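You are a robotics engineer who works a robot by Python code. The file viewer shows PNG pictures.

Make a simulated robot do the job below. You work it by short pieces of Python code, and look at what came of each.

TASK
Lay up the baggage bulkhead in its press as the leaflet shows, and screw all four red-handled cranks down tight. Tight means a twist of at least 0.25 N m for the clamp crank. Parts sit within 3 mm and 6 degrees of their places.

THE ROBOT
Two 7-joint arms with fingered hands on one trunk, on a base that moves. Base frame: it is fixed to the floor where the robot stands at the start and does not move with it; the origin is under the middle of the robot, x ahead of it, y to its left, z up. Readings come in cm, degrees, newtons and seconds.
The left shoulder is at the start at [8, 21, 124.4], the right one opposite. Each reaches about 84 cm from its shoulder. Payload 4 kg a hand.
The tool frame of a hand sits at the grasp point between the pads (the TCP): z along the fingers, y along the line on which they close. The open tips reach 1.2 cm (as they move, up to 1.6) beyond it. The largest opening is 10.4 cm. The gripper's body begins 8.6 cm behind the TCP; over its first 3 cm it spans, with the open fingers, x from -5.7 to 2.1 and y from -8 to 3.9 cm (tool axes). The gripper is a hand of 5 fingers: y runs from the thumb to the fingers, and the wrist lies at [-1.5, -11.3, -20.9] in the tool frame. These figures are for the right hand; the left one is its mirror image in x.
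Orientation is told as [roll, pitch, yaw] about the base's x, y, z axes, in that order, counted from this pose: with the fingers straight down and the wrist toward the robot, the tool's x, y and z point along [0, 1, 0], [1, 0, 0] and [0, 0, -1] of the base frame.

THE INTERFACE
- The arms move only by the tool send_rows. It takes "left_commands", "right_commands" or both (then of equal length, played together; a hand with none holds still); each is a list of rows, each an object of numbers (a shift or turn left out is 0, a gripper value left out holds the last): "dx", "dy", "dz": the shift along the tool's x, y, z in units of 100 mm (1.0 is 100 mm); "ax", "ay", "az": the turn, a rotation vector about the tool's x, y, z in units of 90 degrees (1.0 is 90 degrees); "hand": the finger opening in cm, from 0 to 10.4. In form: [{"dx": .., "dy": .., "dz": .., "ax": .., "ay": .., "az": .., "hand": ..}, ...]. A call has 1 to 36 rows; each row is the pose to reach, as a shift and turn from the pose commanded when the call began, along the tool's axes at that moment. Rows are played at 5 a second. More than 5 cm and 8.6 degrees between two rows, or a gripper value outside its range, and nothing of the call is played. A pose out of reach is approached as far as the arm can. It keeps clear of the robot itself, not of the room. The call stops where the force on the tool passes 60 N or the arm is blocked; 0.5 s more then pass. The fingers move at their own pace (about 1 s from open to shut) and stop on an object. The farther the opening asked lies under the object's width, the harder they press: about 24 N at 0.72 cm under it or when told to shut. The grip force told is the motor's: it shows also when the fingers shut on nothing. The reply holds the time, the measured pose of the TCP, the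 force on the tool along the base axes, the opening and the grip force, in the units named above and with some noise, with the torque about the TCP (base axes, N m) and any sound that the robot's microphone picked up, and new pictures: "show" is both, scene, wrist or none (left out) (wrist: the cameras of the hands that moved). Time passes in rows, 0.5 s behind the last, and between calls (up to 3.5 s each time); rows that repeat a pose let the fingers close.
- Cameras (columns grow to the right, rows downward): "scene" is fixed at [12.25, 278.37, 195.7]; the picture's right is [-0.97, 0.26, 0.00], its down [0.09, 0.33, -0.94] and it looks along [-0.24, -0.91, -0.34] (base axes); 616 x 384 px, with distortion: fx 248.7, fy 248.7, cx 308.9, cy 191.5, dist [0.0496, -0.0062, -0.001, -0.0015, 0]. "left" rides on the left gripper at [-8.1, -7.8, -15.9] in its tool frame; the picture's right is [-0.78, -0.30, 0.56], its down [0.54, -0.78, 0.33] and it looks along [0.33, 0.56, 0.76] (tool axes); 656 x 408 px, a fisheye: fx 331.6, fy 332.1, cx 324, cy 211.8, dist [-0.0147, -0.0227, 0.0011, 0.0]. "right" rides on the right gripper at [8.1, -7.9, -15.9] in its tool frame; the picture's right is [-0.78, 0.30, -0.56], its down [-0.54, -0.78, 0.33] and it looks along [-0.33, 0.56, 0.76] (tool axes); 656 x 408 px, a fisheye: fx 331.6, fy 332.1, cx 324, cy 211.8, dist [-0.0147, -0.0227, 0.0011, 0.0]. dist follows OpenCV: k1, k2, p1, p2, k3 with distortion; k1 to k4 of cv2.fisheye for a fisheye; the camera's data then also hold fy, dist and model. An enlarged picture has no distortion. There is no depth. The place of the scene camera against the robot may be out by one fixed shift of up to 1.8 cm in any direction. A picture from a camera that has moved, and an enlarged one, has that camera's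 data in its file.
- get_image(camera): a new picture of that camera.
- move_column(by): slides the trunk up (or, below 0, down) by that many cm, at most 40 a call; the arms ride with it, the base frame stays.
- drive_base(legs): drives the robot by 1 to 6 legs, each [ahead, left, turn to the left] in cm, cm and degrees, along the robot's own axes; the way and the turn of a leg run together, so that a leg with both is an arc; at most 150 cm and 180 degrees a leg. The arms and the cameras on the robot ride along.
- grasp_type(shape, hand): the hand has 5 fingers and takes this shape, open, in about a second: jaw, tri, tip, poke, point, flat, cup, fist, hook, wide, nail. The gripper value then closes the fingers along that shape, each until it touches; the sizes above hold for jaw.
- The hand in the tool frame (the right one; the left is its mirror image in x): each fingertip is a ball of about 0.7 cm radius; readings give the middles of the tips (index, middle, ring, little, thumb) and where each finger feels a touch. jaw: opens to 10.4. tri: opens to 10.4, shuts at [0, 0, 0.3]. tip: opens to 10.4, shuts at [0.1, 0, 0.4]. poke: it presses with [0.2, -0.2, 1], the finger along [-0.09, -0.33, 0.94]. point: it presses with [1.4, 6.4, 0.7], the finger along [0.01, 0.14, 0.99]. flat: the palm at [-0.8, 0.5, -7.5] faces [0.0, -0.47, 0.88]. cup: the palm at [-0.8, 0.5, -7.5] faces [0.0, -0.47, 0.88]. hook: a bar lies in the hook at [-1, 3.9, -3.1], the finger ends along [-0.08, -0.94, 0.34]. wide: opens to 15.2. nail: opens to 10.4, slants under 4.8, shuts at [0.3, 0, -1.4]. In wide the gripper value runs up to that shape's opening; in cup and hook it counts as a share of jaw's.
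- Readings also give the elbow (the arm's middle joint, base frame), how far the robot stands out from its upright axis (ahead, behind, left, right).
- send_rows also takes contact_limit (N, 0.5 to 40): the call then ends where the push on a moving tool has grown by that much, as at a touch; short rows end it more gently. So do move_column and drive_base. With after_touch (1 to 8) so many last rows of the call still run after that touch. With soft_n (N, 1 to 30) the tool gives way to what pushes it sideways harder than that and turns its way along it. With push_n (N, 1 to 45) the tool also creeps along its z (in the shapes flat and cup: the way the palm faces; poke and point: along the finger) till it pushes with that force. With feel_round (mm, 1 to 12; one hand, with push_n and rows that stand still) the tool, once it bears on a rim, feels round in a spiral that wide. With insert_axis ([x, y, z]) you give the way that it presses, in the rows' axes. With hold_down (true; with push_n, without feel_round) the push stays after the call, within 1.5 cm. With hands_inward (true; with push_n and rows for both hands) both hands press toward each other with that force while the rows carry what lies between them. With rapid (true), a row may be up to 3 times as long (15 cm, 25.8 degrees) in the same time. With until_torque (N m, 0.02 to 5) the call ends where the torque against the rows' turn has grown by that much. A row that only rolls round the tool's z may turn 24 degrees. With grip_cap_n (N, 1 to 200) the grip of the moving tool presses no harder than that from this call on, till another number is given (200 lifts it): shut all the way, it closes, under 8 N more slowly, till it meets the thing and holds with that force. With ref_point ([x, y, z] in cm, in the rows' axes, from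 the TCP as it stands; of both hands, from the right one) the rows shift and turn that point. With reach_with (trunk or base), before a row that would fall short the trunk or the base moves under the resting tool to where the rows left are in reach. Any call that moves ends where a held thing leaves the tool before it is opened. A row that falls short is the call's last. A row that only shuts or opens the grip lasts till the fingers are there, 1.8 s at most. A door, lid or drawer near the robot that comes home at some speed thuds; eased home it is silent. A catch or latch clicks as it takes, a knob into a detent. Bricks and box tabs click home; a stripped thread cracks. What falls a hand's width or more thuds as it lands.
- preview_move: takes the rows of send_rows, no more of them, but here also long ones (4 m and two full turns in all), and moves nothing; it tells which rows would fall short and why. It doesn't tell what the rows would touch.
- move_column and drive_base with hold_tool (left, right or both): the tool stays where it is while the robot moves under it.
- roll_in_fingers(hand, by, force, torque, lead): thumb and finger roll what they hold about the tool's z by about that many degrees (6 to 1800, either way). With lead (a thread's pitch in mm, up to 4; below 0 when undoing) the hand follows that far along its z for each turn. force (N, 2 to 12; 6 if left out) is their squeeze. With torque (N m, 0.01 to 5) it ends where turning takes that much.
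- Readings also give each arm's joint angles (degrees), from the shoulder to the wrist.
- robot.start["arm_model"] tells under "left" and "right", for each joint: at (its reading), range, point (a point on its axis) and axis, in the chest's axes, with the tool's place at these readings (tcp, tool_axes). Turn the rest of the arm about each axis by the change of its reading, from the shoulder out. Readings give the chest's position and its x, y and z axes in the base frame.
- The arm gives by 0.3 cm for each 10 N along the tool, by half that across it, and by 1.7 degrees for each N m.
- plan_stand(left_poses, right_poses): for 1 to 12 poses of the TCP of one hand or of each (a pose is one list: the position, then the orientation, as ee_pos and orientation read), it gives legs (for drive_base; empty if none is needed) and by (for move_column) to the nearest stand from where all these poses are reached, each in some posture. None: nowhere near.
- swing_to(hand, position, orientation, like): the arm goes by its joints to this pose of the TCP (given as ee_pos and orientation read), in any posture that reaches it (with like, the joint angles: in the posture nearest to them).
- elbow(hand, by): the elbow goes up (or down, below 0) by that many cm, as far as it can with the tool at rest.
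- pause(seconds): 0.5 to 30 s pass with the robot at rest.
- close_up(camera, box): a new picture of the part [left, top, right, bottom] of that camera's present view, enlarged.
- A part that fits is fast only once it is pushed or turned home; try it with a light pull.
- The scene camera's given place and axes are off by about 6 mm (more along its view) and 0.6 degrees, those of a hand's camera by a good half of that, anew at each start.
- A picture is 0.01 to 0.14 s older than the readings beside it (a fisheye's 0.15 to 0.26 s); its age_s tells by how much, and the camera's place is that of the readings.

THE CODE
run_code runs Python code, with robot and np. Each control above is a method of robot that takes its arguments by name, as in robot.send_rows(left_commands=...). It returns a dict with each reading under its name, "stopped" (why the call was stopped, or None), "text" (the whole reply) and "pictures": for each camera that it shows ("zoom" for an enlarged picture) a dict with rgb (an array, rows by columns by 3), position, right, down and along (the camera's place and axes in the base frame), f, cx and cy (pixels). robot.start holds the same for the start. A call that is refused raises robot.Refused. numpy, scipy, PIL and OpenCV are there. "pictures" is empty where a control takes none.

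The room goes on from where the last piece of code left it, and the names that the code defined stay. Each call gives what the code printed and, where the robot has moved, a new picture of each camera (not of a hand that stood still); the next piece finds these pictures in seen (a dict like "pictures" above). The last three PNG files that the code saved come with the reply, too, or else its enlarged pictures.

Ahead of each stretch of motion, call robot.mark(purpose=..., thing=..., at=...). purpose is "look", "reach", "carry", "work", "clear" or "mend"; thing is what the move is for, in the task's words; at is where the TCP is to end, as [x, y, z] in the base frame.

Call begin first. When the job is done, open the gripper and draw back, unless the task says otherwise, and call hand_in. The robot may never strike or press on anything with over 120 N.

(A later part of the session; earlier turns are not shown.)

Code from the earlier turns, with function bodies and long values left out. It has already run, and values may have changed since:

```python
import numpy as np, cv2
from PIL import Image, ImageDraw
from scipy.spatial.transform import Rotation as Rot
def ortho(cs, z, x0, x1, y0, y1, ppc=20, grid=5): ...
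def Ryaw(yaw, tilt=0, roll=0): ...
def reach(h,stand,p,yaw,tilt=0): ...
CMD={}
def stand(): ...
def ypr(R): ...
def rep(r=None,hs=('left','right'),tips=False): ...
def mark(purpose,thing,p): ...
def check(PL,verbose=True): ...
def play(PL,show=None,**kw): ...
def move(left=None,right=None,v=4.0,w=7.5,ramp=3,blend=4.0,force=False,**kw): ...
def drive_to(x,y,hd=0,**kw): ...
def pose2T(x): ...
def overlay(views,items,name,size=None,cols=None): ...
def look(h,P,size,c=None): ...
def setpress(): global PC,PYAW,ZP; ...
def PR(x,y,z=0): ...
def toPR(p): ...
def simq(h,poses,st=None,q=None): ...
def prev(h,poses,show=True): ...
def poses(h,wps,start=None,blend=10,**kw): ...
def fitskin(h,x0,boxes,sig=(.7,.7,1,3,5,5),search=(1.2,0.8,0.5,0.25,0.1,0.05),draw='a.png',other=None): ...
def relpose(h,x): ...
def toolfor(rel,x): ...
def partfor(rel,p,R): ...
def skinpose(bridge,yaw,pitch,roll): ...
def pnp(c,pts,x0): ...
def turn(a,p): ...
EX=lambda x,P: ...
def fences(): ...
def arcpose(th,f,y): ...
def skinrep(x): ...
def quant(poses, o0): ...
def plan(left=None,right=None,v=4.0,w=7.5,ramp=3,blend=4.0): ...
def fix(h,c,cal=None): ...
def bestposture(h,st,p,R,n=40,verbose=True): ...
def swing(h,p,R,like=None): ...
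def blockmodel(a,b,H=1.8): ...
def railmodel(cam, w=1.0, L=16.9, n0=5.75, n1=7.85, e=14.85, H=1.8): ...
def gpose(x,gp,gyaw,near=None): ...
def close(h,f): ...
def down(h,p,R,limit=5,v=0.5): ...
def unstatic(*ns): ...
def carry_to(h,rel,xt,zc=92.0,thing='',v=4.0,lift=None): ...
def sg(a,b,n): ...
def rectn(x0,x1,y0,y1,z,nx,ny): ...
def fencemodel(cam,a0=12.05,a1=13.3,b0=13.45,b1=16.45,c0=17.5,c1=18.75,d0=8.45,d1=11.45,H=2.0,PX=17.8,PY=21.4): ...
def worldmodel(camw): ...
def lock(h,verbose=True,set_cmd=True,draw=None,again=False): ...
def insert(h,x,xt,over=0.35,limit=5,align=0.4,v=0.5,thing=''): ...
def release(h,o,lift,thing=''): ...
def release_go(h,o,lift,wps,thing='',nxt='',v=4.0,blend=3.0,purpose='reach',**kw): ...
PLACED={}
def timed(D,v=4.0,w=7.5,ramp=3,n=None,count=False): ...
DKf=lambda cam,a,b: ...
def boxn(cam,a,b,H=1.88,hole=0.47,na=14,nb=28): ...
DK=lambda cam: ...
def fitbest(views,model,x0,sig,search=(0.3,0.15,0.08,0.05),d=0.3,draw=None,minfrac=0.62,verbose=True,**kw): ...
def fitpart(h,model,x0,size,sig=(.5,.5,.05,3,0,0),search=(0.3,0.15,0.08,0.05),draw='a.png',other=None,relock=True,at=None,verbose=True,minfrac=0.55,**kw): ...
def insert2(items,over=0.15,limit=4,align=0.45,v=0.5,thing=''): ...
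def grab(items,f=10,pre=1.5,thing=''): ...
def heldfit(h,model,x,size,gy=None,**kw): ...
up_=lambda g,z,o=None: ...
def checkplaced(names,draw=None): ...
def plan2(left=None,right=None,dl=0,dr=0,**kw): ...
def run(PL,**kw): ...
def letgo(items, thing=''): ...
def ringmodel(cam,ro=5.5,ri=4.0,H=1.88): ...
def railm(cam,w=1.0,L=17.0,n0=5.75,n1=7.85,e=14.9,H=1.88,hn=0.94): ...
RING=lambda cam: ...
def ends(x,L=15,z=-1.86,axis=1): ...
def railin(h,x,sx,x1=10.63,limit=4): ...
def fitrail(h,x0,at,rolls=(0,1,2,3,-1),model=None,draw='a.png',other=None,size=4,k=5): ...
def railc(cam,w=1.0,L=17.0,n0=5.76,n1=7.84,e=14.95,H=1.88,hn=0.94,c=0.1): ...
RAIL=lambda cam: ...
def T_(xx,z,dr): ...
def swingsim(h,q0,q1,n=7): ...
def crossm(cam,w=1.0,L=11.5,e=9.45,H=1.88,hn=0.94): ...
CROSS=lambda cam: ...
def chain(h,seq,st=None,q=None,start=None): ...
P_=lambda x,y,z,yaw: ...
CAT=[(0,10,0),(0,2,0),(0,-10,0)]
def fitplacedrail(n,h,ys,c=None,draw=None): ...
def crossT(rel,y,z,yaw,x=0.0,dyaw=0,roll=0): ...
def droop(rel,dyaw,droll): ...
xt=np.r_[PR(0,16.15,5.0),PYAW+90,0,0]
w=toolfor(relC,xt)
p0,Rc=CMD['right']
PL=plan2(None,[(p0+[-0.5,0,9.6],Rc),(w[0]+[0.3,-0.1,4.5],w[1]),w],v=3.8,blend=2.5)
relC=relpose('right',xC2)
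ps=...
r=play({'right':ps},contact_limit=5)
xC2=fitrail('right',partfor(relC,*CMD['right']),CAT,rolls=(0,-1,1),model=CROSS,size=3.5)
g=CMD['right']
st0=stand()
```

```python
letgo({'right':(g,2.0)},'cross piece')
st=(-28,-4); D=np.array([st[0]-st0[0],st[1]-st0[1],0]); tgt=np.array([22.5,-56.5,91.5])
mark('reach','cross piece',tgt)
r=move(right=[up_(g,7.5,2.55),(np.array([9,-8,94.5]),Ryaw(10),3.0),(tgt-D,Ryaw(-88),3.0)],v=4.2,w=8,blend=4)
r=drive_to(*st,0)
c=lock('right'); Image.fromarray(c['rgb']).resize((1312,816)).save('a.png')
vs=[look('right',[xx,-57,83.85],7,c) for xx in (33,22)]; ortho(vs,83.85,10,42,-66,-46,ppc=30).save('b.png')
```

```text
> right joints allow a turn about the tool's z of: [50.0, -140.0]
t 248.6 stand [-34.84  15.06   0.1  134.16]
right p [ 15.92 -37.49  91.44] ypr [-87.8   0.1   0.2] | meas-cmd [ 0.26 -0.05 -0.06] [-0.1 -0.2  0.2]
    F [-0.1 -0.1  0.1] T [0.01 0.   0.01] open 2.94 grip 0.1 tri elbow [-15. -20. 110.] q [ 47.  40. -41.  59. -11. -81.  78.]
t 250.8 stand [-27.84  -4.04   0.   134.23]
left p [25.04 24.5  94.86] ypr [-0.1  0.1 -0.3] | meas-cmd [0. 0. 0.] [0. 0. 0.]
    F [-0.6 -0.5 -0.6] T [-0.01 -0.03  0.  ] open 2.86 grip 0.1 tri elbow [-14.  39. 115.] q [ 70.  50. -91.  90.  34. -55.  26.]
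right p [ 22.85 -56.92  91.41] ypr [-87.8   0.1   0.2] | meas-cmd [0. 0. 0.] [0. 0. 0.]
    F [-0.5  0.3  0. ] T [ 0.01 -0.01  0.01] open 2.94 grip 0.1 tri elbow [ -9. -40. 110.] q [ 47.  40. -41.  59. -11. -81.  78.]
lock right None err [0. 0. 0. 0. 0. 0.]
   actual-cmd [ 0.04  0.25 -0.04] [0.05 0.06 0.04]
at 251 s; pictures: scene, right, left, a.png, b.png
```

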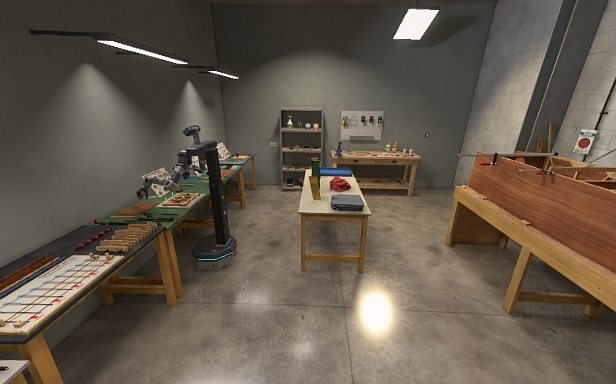

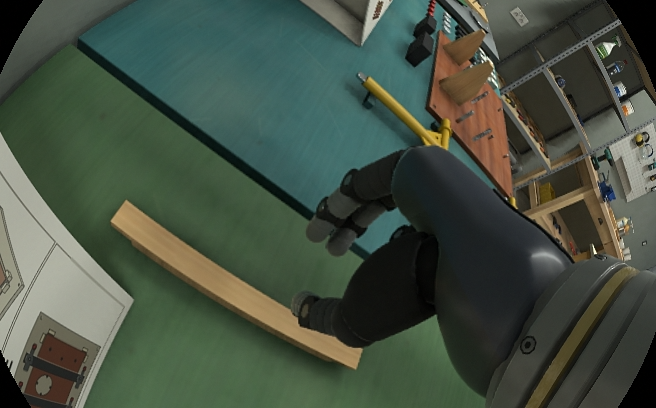

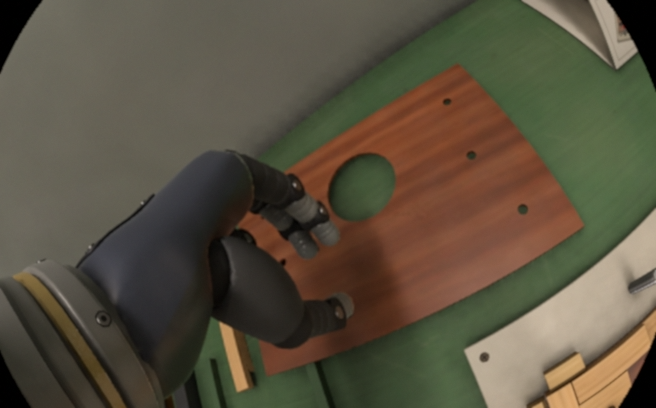

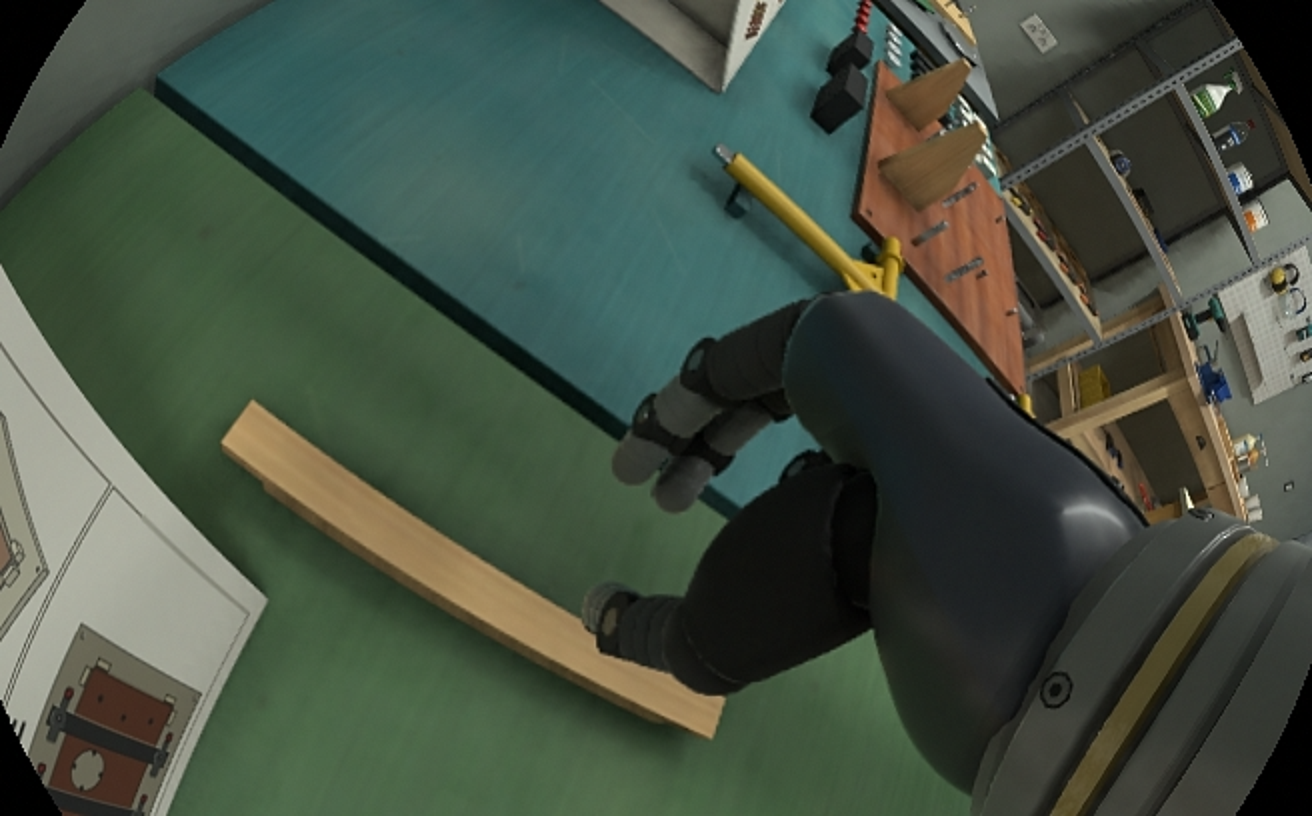

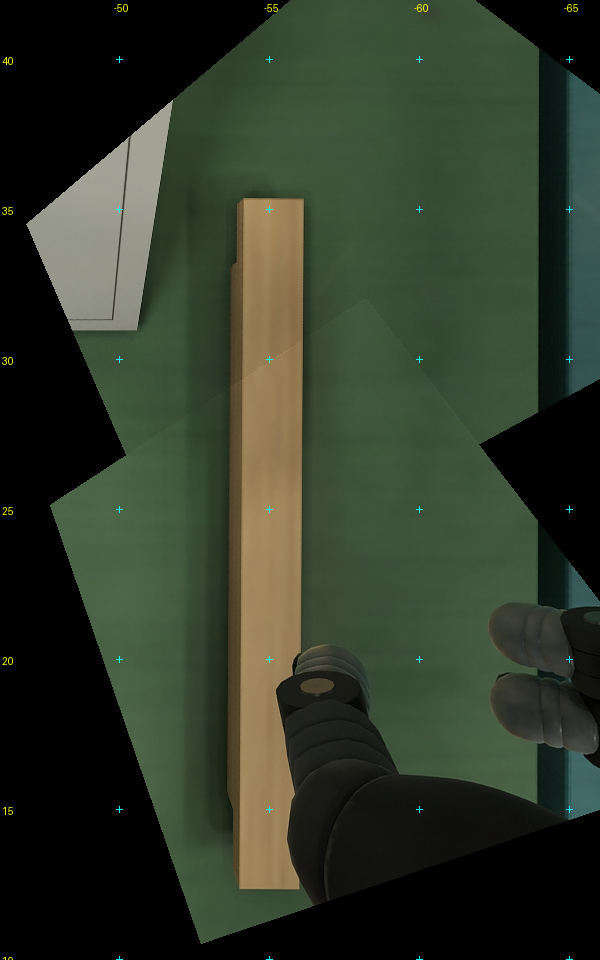

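```python
xC3=fitpart('right',CROSS,[23.87,-55.08,83.85,-90.4,0,0],3.5,(.3,.3,.1,1,0,0),at=CAT,draw=None,minfrac=0.6)
gp=gpose(xC3,(0.1,-3.33,-0.2),0); mark('reach','cross piece',gp[0])
r=move(right=[up_(gp,3.5),up_(gp,1.7)],v=2.5,ramp=2,blend=1)
xC3=fitpart('right',CROSS,xC3,3.5,(.3,.3,.05,1,0,0),at=CAT,draw=None,minfrac=0.5)
r=grab({'right':gpose(xC3,(0.1,-3.33,-0.2),0)},f=16,pre=1.2,thing='cross piece')
xC3,relC=heldfit('right',CROSS,xC3,3.5,sig=(.3,.3,.05,3,1,.2),draw='a.png',at=CAT,minfrac=0.45)
relC=droop(relC,-1.0,0.8)
xt=np.r_[PR(0,-16.15,5.0),PYAW-90,0,0]; w=toolfor(relC,xt); p0,Rc=CMD['right']
PL=plan2(None,[(p0+[-0.3,-0.2,8.5],Rc),(np.array([8,-45,92.3]),Rc),(w[0]+[0,-1,3.5],w[1]),w],v=3.8,blend=3)
for q in PL['right'][::2]:
    xx=partfor(relC,q[0],q[1]); p,Q=pose2T(xx); print((p+Q@[0,11.5,-1.9]).round(1),(p+Q@[0,-11.5,-1.9]).round(1))
print(simq('right',PL['right'])[::3].round()); print(check(PL))
```

```text
fit [23.87, -55.04, 83.88, -90.36, 0.0, 0.0] inliers [(68, 68), (48, 48), (55, 65)]
  > right joints allow a turn about the tool's z of: [50.0, -140.0]
t 252.2 stand [-27.84  -4.03   0.   134.2 ]
right p [ 20.75 -55.19  85.43] ypr [-90.3  -0.   -0.1] | meas-cmd [ 0.21 -0.07  0.05] [0.  0.1 0.1]
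    F [ 0.4  0.3 -0.6] T [ 0.    0.02 -0.05] open 2.94 grip 0.0 tri elbow [-10. -37. 109.] q [ 46.  34. -42.  55. -15. -76.  84.]
fit [23.83, -55.1, 83.86, -90.37, 0.0, 0.0] inliers [(68, 68), (46, 46), (5, 64)]
  > right joints allow a turn about the tool's z of: [40.0, -140.0]
t 253.5 stand [-27.84  -4.03   0.   134.2 ]
right p [ 20.56 -55.12  83.62] ypr [-90.3  -0.   -0.1] | meas-cmd [ 0.06  0.06 -0.04] [0.  0.1 0.1]
    F [-0.2  0.2 -0.4] T [ 0.   -0.01 -0.01] open 2.94 grip 0.0 tri elbow [-10. -37. 109.] q [ 45.  34. -41.  51. -16. -73.  86.]
  > left_mean force: [0.01, 0.26, 0.06]
  > right_mean force: [0.25, -0.26, 0.14]
  > right_touch: [[0.86, 1.09, 0.4], [-0.93, 1.01, 0.42], -, -, [0.01, -0.97, 0.24]]
  > right joints allow a turn about the tool's z of: [40.0, -140.0]
t 254.6 stand [-27.84  -4.03   0.   134.2 ]
right p [ 20.57 -55.11  83.62] ypr [-90.3  -0.   -0.1] | meas-cmd [ 0.07  0.07 -0.04] [0.  0.1 0.1]
    F [-0.5  0.3 -0.8] T [-0.01  0.03  0.  ] open 1.7 grip 16.2 tri elbow [-10. -37. 109.] q [ 45.  34. -41.  51. -16. -73.  86.]
    tips [[0.97, 1.44, 0.39], [-0.86, 1.45, 0.44], [-2.49, -0.76, -5.69], [-3.61, -0.8, -6.43], [-0.05, -1.54, 0.29]]
fit [23.81, -55.05, 83.74, -89.72, -0.31, 0.08] inliers [(68, 68), (46, 48), (19, 64)]
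   rel [ 0.19 -3.34 -0.21] [-0.55 -0.37  0.01]
[ 35.2 -54.8  82.9] [ 12.2 -55.3  83.2]
[ 34.7 -54.7  89. ] [ 11.7 -55.2  89.3]
[ 29.4 -50.1  90.3] [  6.4 -50.7  90.6]
[ 23.9 -45.3  90.4] [  0.9 -45.8  90.7]
[ 20.4 -38.9  90.4] [ -2.6 -39.2  90.6]
[ 17.5 -32.1  90.4] [ -5.5 -32.4  90.5]
[ 14.7 -25.4  90.4] [ -8.3 -25.5  90.5]
[ 11.8 -18.7  90.2] [-11.2 -18.7  90.2]
[ 11.3 -16.7  87.4] [-11.7 -16.7  87.4]
[ 11.3 -16.6  86.9] [-11.7 -16.5  86.9]
[[-10. -37. 109.  41.   0.  47.  34. -41.  53. -15. -74.  84.]
 [-13. -36. 107.  26.   0.  53.  29. -42.  76. -17. -89.  76.]
 [-20. -27. 104.  23.   0.  62.   6. -47.  99. -31. -92.  71.]
 [-26. -18. 106.  23.   0.  59. -15. -50. 110. -47. -92.  75.]
 [-31. -14. 109.  21.   0.  50. -30. -57. 113. -62. -94.  89.]
 [-34. -12. 111.  18.   0.  46. -38. -65. 105. -69. -97. 105.]
 [-34. -13. 111.  20.   0.  46. -37. -64. 101. -68. -95. 108.]]
True
at 255 s; pictures: scene, right, a.png
```

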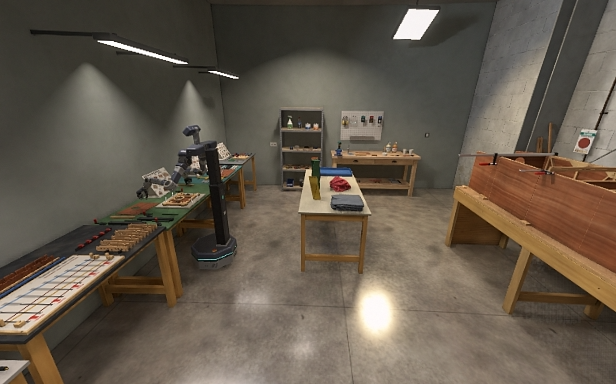

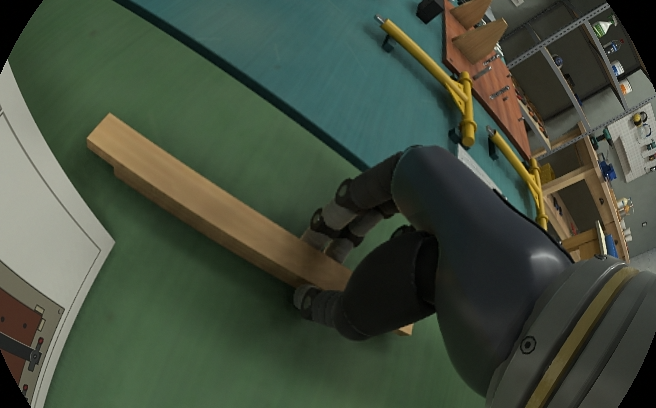

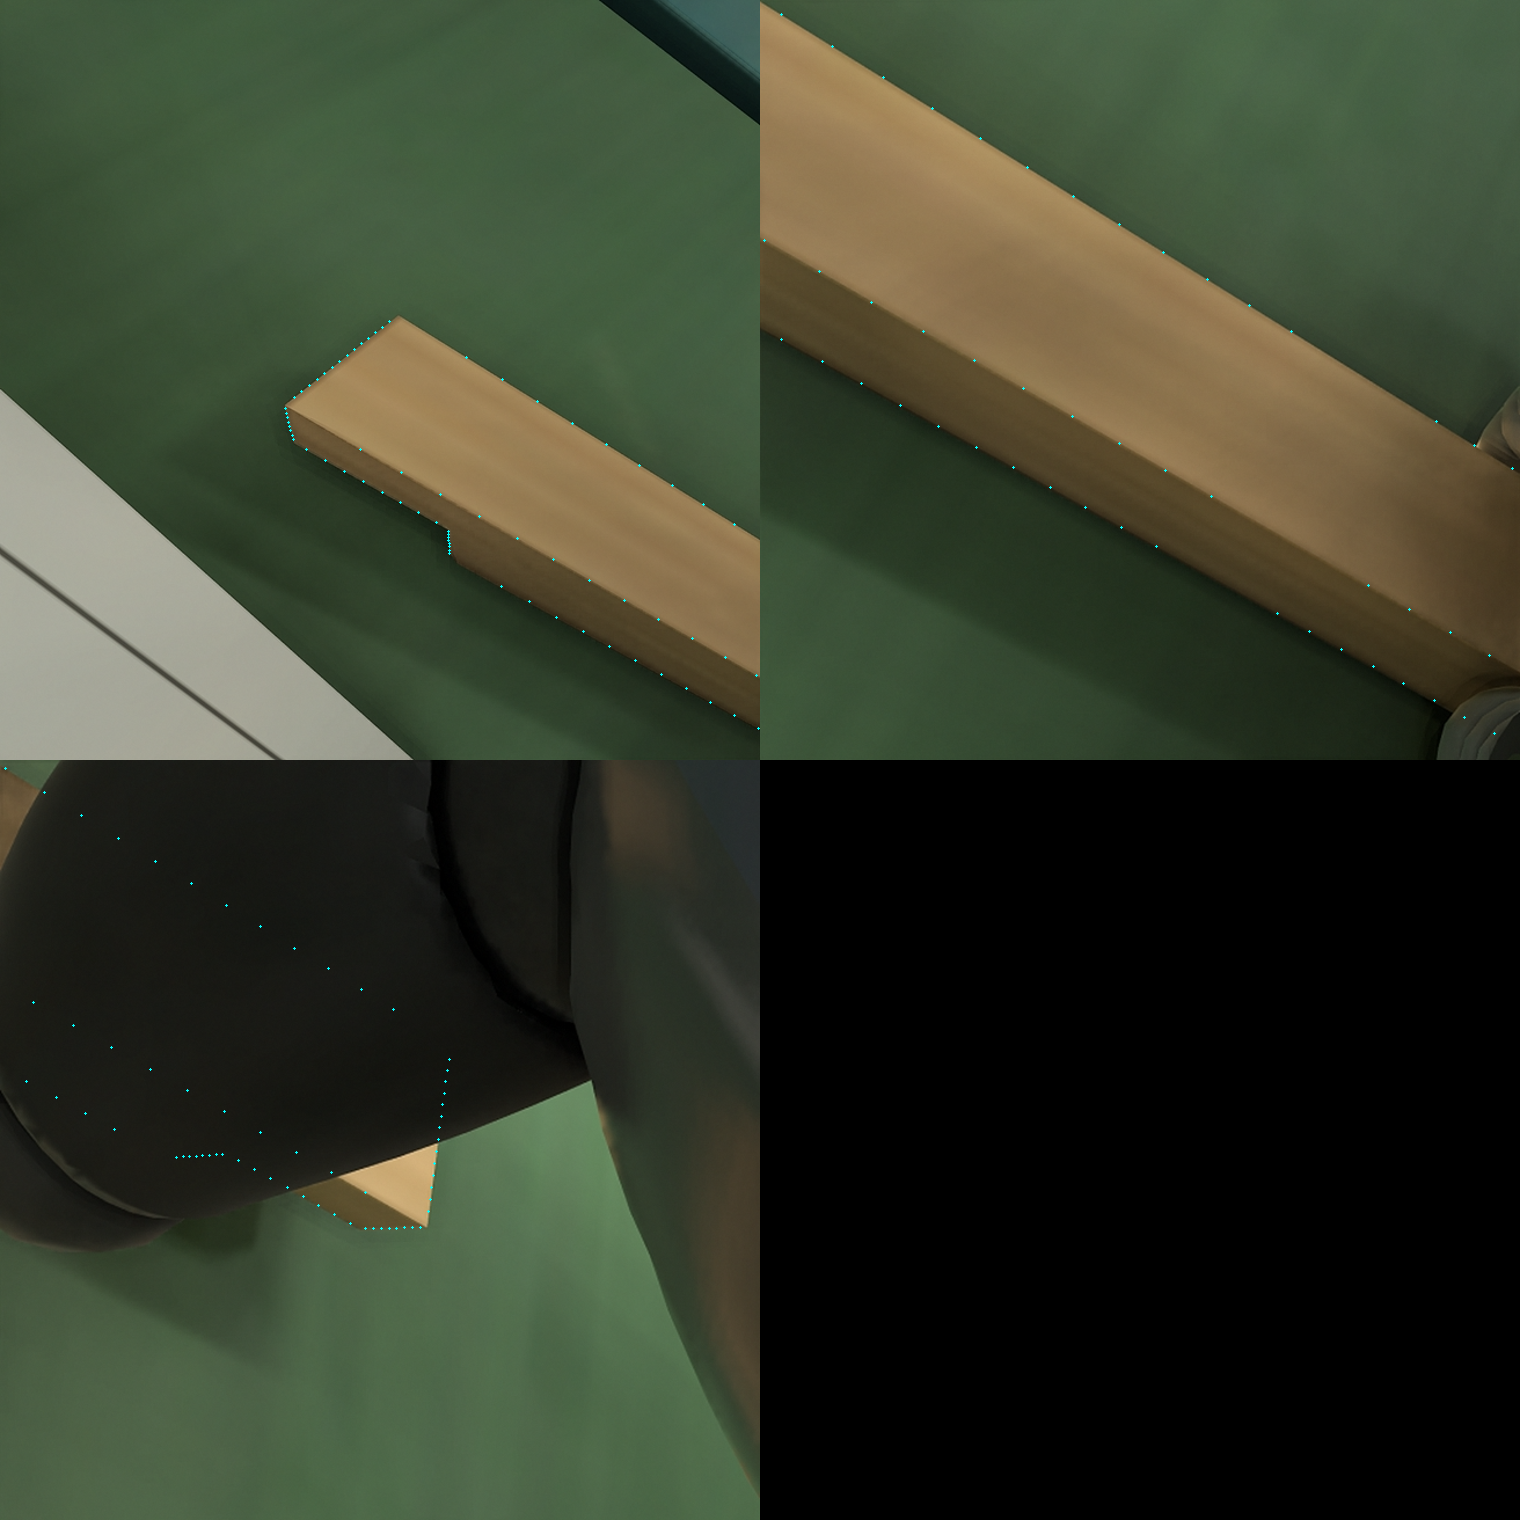

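```python
mark('carry','cross piece',w[0]); r=run(PL)
xC3=fitrail('right',partfor(relC,*CMD['right']),CAT,rolls=(0,-1,1),model=CROSS,size=3.5); relC=relpose('right',xC3); print(relC[0].round(2),ypr(relC[1]),toPR(xC3[:3]).round(2),xC3[3]-PYAW,ends(xC3,10.5,-0.92))
checkplaced(['S1','S2','D2'])
```

```text
> right_touch: [[0.77, 0.94, 0.48], [-0.78, 1.04, 0.27], -, -, [-0.08, -1.03, 0.35]]
  > right joints allow a turn about the tool's z of: [0.0, -170.0]
t 259.3 stand [-27.84  -4.03   0.   134.24]
right p [ -3.39 -16.66  88.42] ypr [-91.7  -0.2   0.7] | meas-cmd [ 0.12  0.05 -0.13] [-0.2  0.1  0. ]
    F [-0.8 -0.9  0.4] T [-0.    0.04  0.01] open 1.51 grip 16.6 tri elbow [-33. -17. 108.] q [  41.  -28.  -68.  100.  -60. -104.  113.]
fit [-0.08, -16.55, 88.7, -90.46, 0.27, -0.94] [(64, 68), (44, 46), (19, 64)]
[ 0.04 -3.27 -0.28] [-1.26  0.11  1.91] [  0.09 -16.18   4.95] -90.28561519541363 [[10.58, -16.22, 3.85], [-10.42, -16.12, 4.2]]
S1 [ -7.17 -12.81   2.29] yaw 0.17 frac 0.66 1
S2 [  7.22 -12.7    2.21] yaw 0.05 frac 0.93 1
D2 [ -0.01 -11.4    2.3 ] yaw 0.22 frac 0.85 1
at 259 s; pictures: scene, right, a.png
```

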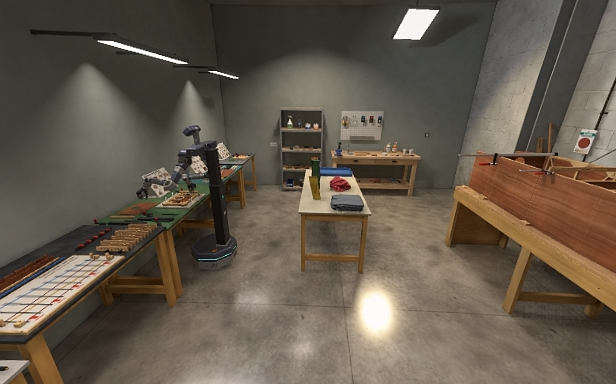

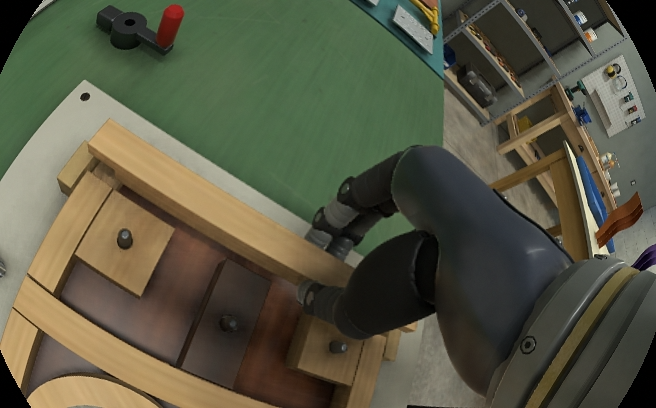

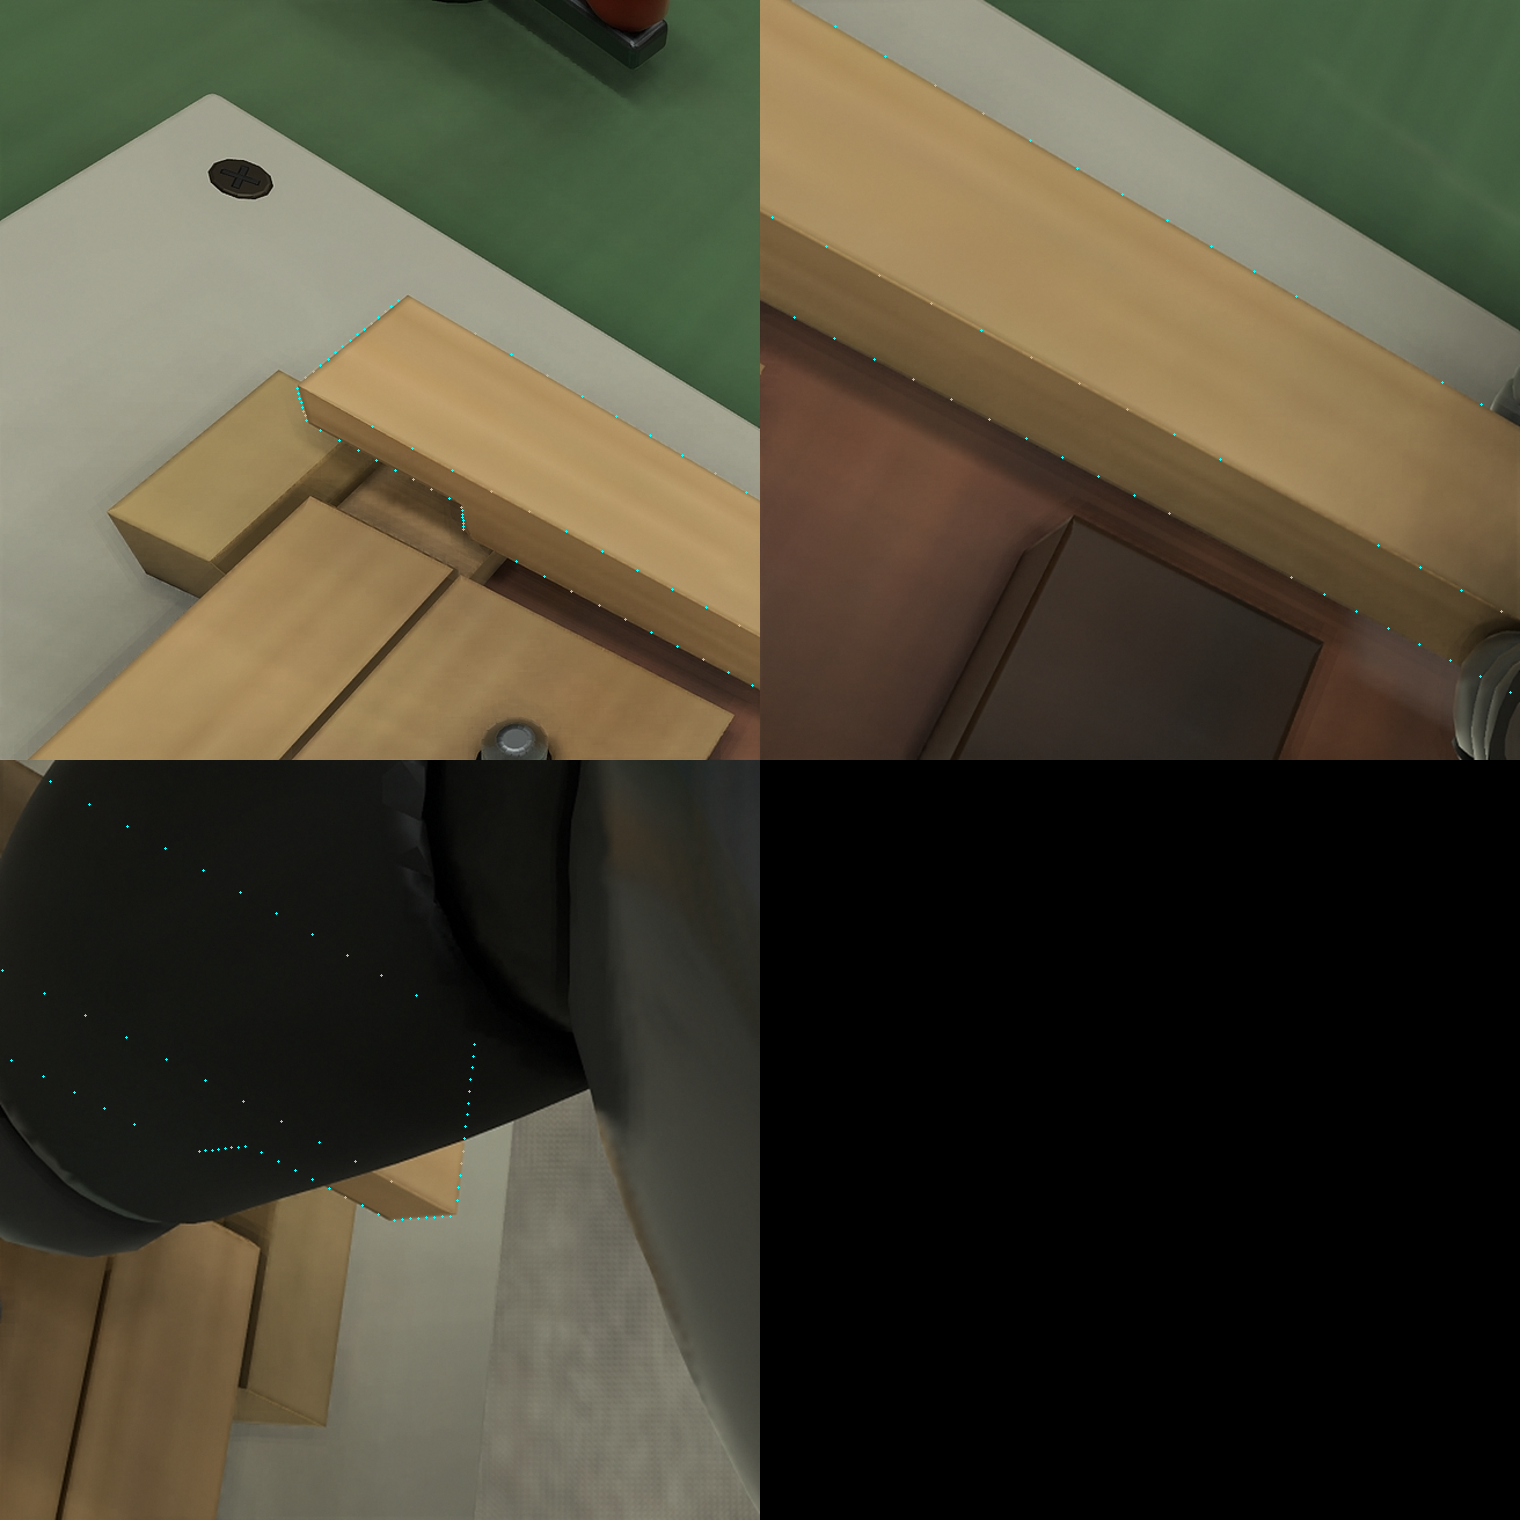

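```python
ps=[crossT(relC,y,z,-90,-0.01) for y,z in ((-16.17,4.8),(-16.17,4.5),(-16.16,4.2),(-16.13,4.0),(-16.04,3.7),(-16.02,3.4),(-16.02,3.1),(-16.02,2.75),(-16.02,2.4),(-16.02,2.14))]
mark('carry','cross piece',ps[-1][0]); r=play({'right':ps},contact_limit=5); rep(r,('right',))
xC3=fitrail('right',partfor(relC,*CMD['right']),CAT,rolls=(0,-1,1),model=CROSS,size=3.5); print(toPR(xC3[:3]).round(2),xC3[3]-PYAW,ends(xC3,10.5,0))
```

```text
STOPPED: stopped in row 10 (right hand): the force on the tool changed by as much as was asked; the commanded pose now lies on the row's line, as far along as the tool got
  > right_touch: [[0.78, 0.88, 0.41], [-0.85, 0.96, 0.32], -, -, [-0.15, -1.05, 0.26]]
  > right joints allow a turn about the tool's z of: [0.0, -160.0]
  > stopped in row 10 (right hand): the force on the tool changed by as much as was asked; the commanded pose now lies on the row's line, as far along as the tool got
t 262.1 stand [-27.84  -4.03   0.   134.24]
right p [ -3.33 -16.45  85.83] ypr [-91.7  -0.    1.7] | meas-cmd [0. 0. 0.] [0. 0. 0.]
    F [-1.2  1.4  1.2] T [ 0.01 -0.01 -0.01] open 1.42 grip 16.2 tri elbow [-33. -18. 108.] q [  40.  -28.  -66.   96.  -59. -100.  117.]
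fit [-0.1, -16.38, 86.24, -90.45, -0.31, 0.04] [(38, 67), (39, 45), (11, 65)]
[  0.07 -16.01   2.49] -90.27312125437244 [[10.57, -16.06, 2.49], [-10.43, -15.96, 2.48]]
at 262 s; pictures: scene, right, a.png
```

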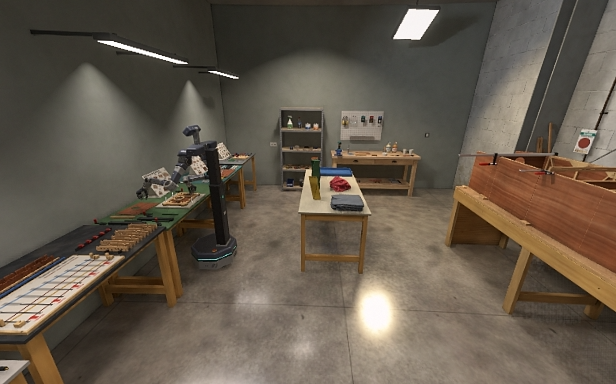

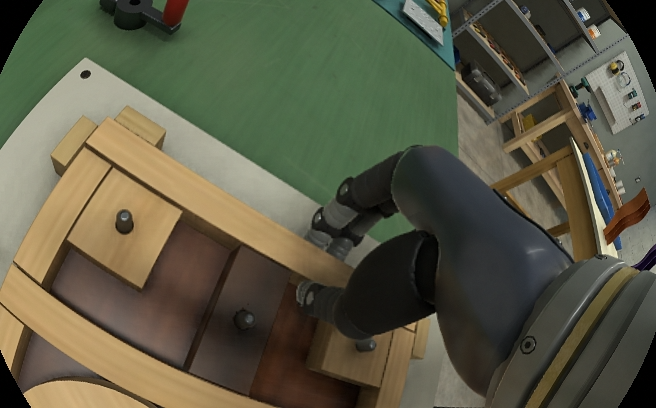

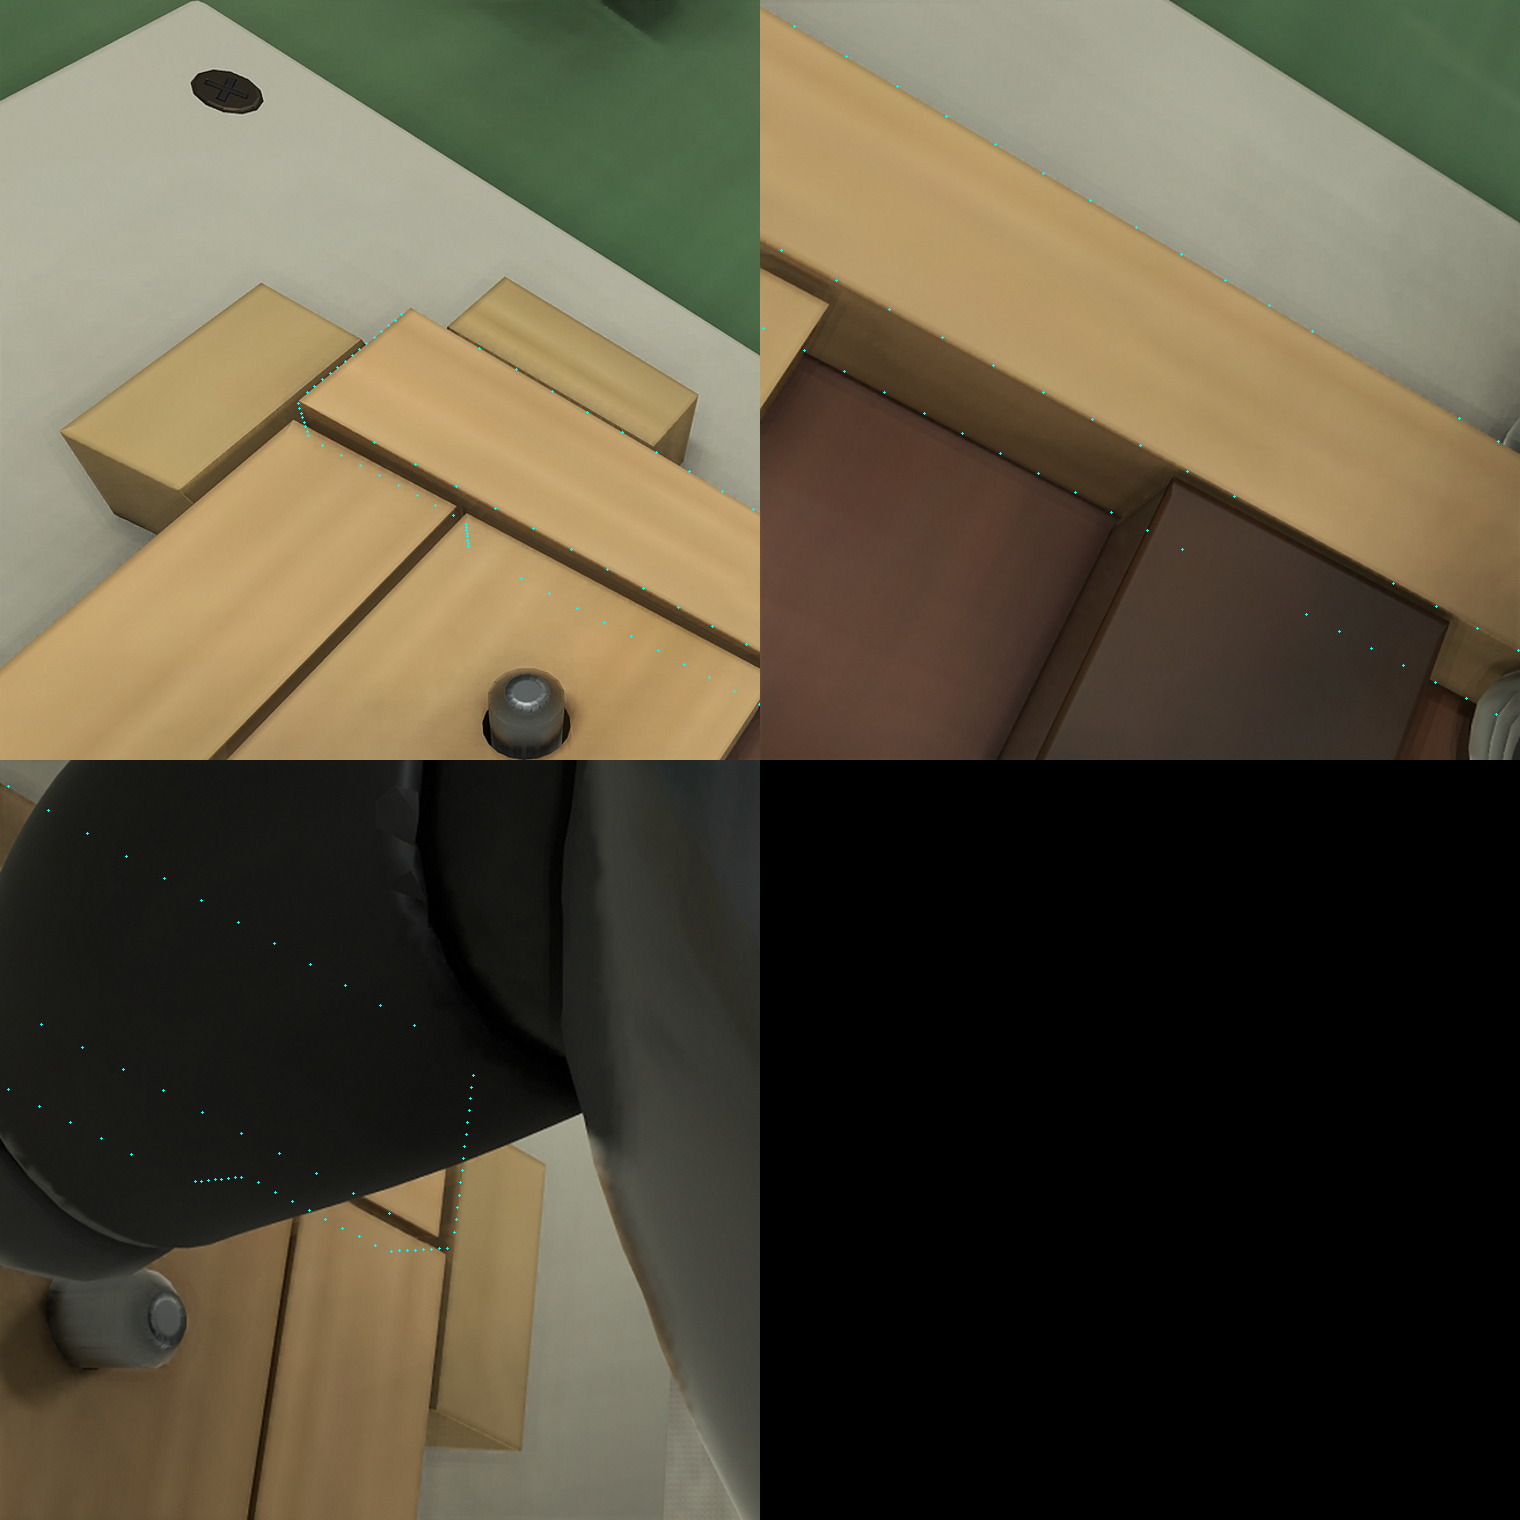

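```python
p0,Rc=CMD['right']; g=(p0+[0,0,-0.05],Rot.from_euler('y',1.3,degrees=True).as_matrix()@Rc)
letgo({'right':(g,2.0)},'cross piece'); rep(None,('right',))
c=lock('right'); PLACED['C3']=np.r_[PR(0,-16,2.28),PYAW-90,0,0]
vs=[look('right',PR(*p),3.5,c) for p in ((10,-15.5,2.3),(0,-15.5,2.3),(-10,-15.5,2.3),(10,-6.8,2.3))]
overlay(vs,[(CROSS,PLACED['C3']),(CROSS,PLACED['C1'])],'a.png')
```

```text
t 263.6 stand [-27.84  -4.03   0.   134.24]
right p [ -3.39 -16.69  86.28] ypr [-91.5  -0.    0.7] | meas-cmd [ 0.04 -0.19 -0.07] [ 0.1 -0.3  0.2]
    F [-0.2 -0.7  0.3] T [-0.01  0.02 -0.02] open 2.55 grip 0.1 tri elbow [-33. -17. 108.] q [  41.  -28.  -66.   96.  -59. -101.  115.]
lock right [(63, 65), (13, 16), (13, 16), (11, 11)] err [ 0.03  0.05  0.05 -0.06 -0.1   0.01]
   actual-cmd [-0.01 -0.17 -0.07] [-0.02 -0.33  0.02]
at 264 s; pictures: scene, right, a.png
```

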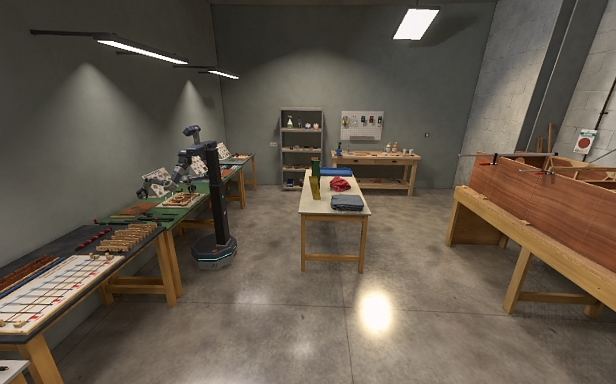

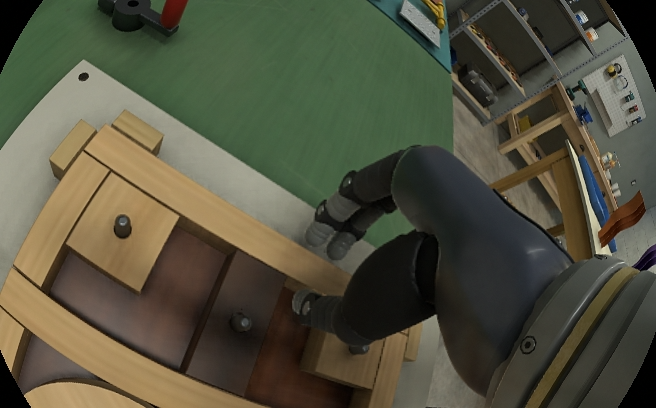

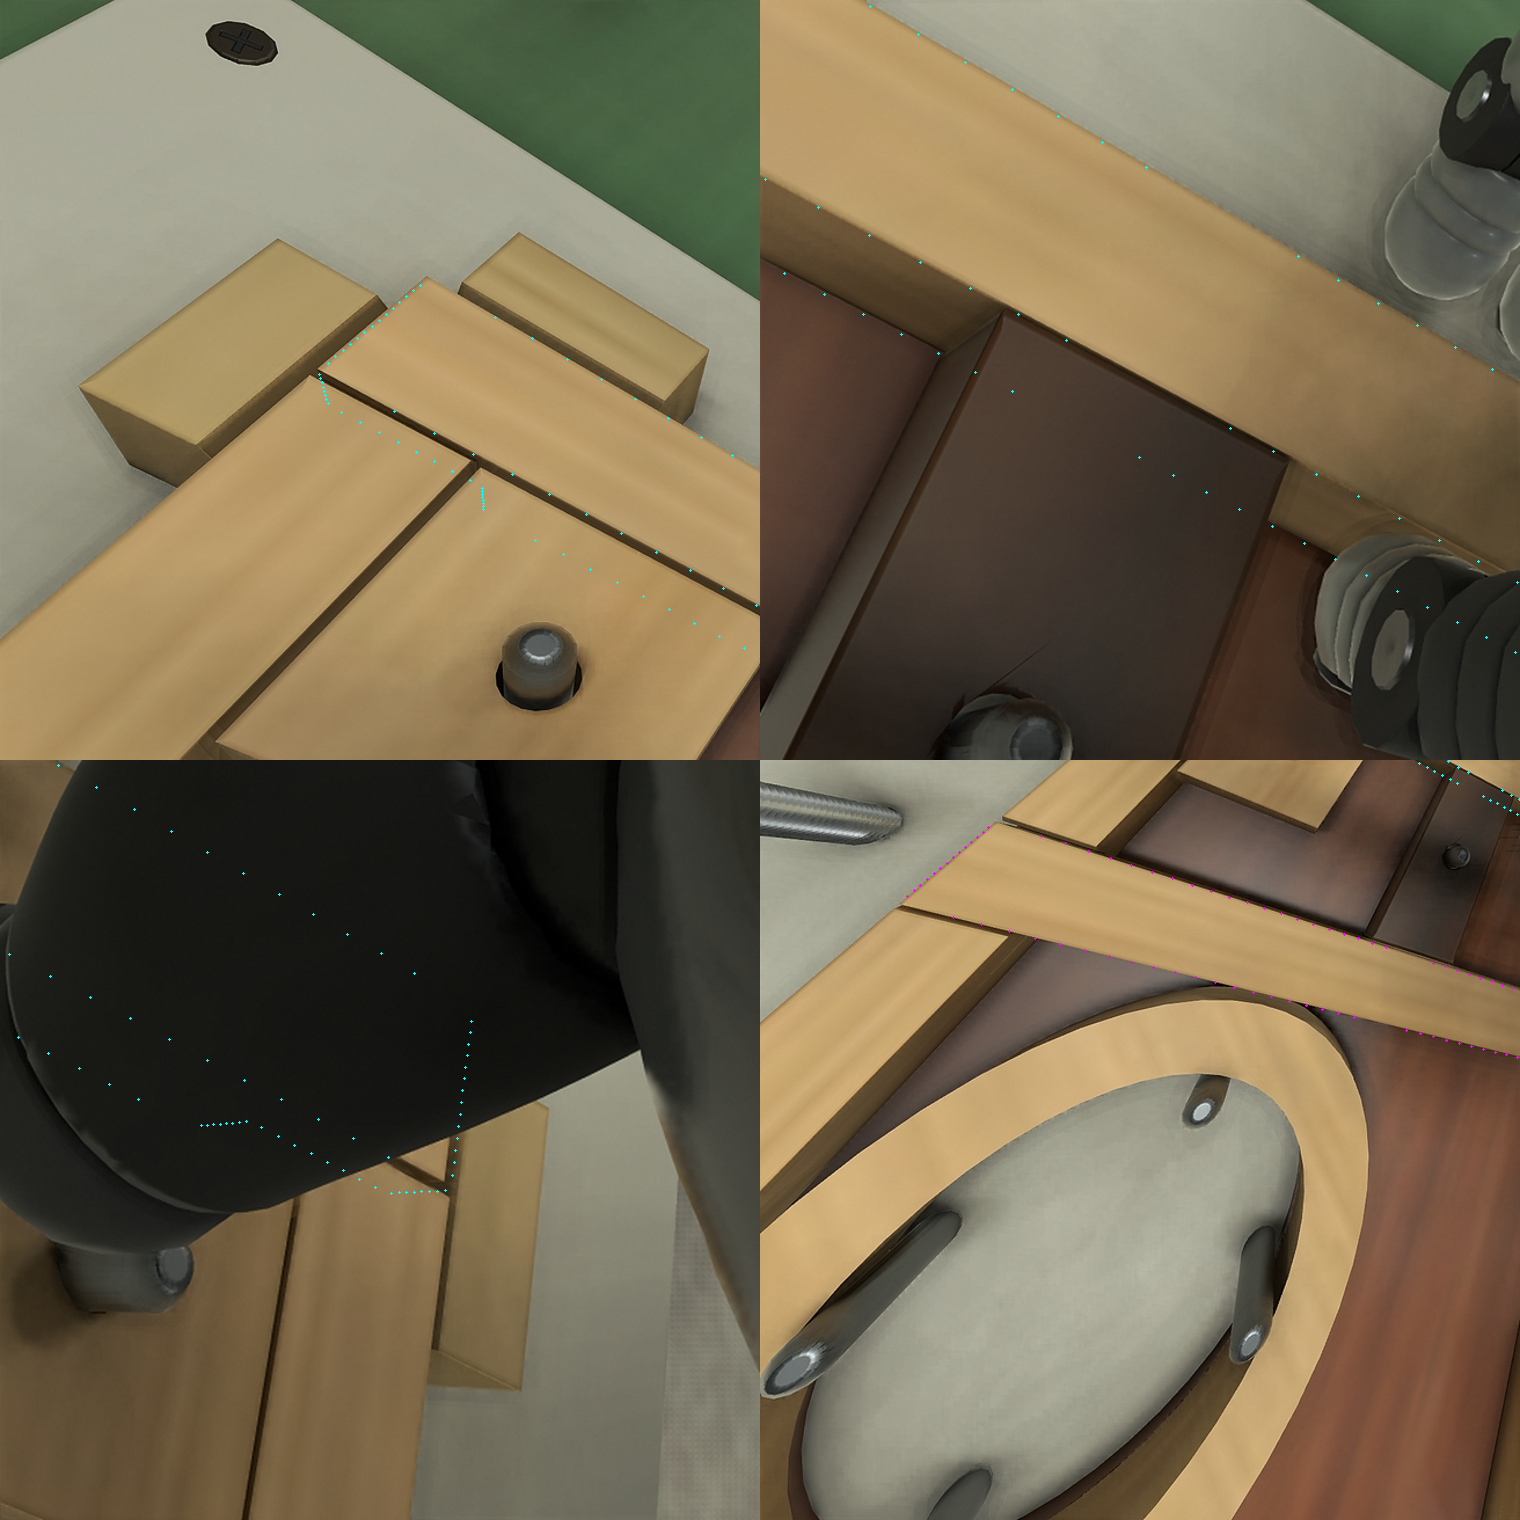

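```python
st0=stand(); st=(-25,18,0,128.2); D=np.array([st[0]-st0[0],st[1]-st0[1],st[3]-st0[3]])
g=CMD['right']
for yaw,pp in ((70,(10,-27,94)),(60,(6,-26,94))):
    Rw=[up_(g,6.5,2.55),(np.array([3,-32,97.]),Ryaw(-30),3.0),(np.array(pp)-D,Ryaw(yaw),3.0)]
    chain('right',[('obs',Rw)]); prev('right',poses('right',Rw,blend=4))
Lw=[(np.array([30.4,45.5,88.0])-D,Ryaw(-88),3.0)]
print(CMD['left'][0],Lw[0][0])
q,s_=chain('left',[('pre',Lw)]); prev('left',poses('left',Lw))
chain('left',[('C4',[P_(30.4,45.7,83.6,-88)]),('cML',[P_(30.4,45.7,93,-88),P_(-3.7,6.4,93,-90),P_(-3.7,6.4,86,-90)]),('skin',[P_(-3.7,6.4,93,-90),P_(43,24.3,90,0),P_(43,24.3,83,0)]),('place',[P_(43,24.3,93,0),P_(9.5,1,93,0),P_(9.5,1,86.5,0)])],st,q,(s_[0]+D,s_[1]))
```

```text
obs minmargin 0.0 err 0.0 min elbow z 104.0 [ -18.  -43.  110.    0.    0.   79.   40.  -40.   75.   64. -115.  -95.]
['every row is in reach']
    obs minmargin 0.0 err 0.0 min elbow z 104.0 [ -21.  -40.  108.    0.    0.   91.   33.  -43.   87.   64. -115.  -88.]
['every row is in reach']
[25.04469775 24.50167371 94.86      ] [27.55761306 23.46639252 94.04      ]
    pre minmargin 37.0 err 0.0 min elbow z 115.0 [ -1.  36. 122.  37.   0.  41.  65. -82.  39. 106. -78. -98.]
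['every row is in reach']
    C4 minmargin 28.0 err 0.0 min elbow z 114.0 [   3.   56.  114.   28.    0.   37.   62.  -81.   30.  107.  -76. -105.]
    cML minmargin 31.0 err 0.0 min elbow z 106.0 [   1.   48.  106.   38.    0.   20.   40. -109.  104.   35.  -53.    4.]
    skin minmargin 33.0 err 0.0 min elbow z 106.0 [  7.  42. 111.  33.   0.   3.  56. -67.  35.  27. -44.  44.]
    place minmargin 15.0 err 0.0 min elbow z 106.0 [  2.  32. 106.  22.   0. -25.  44. -76.  76.   5. -93.  95.]
at 264 s; pictures: scene
```

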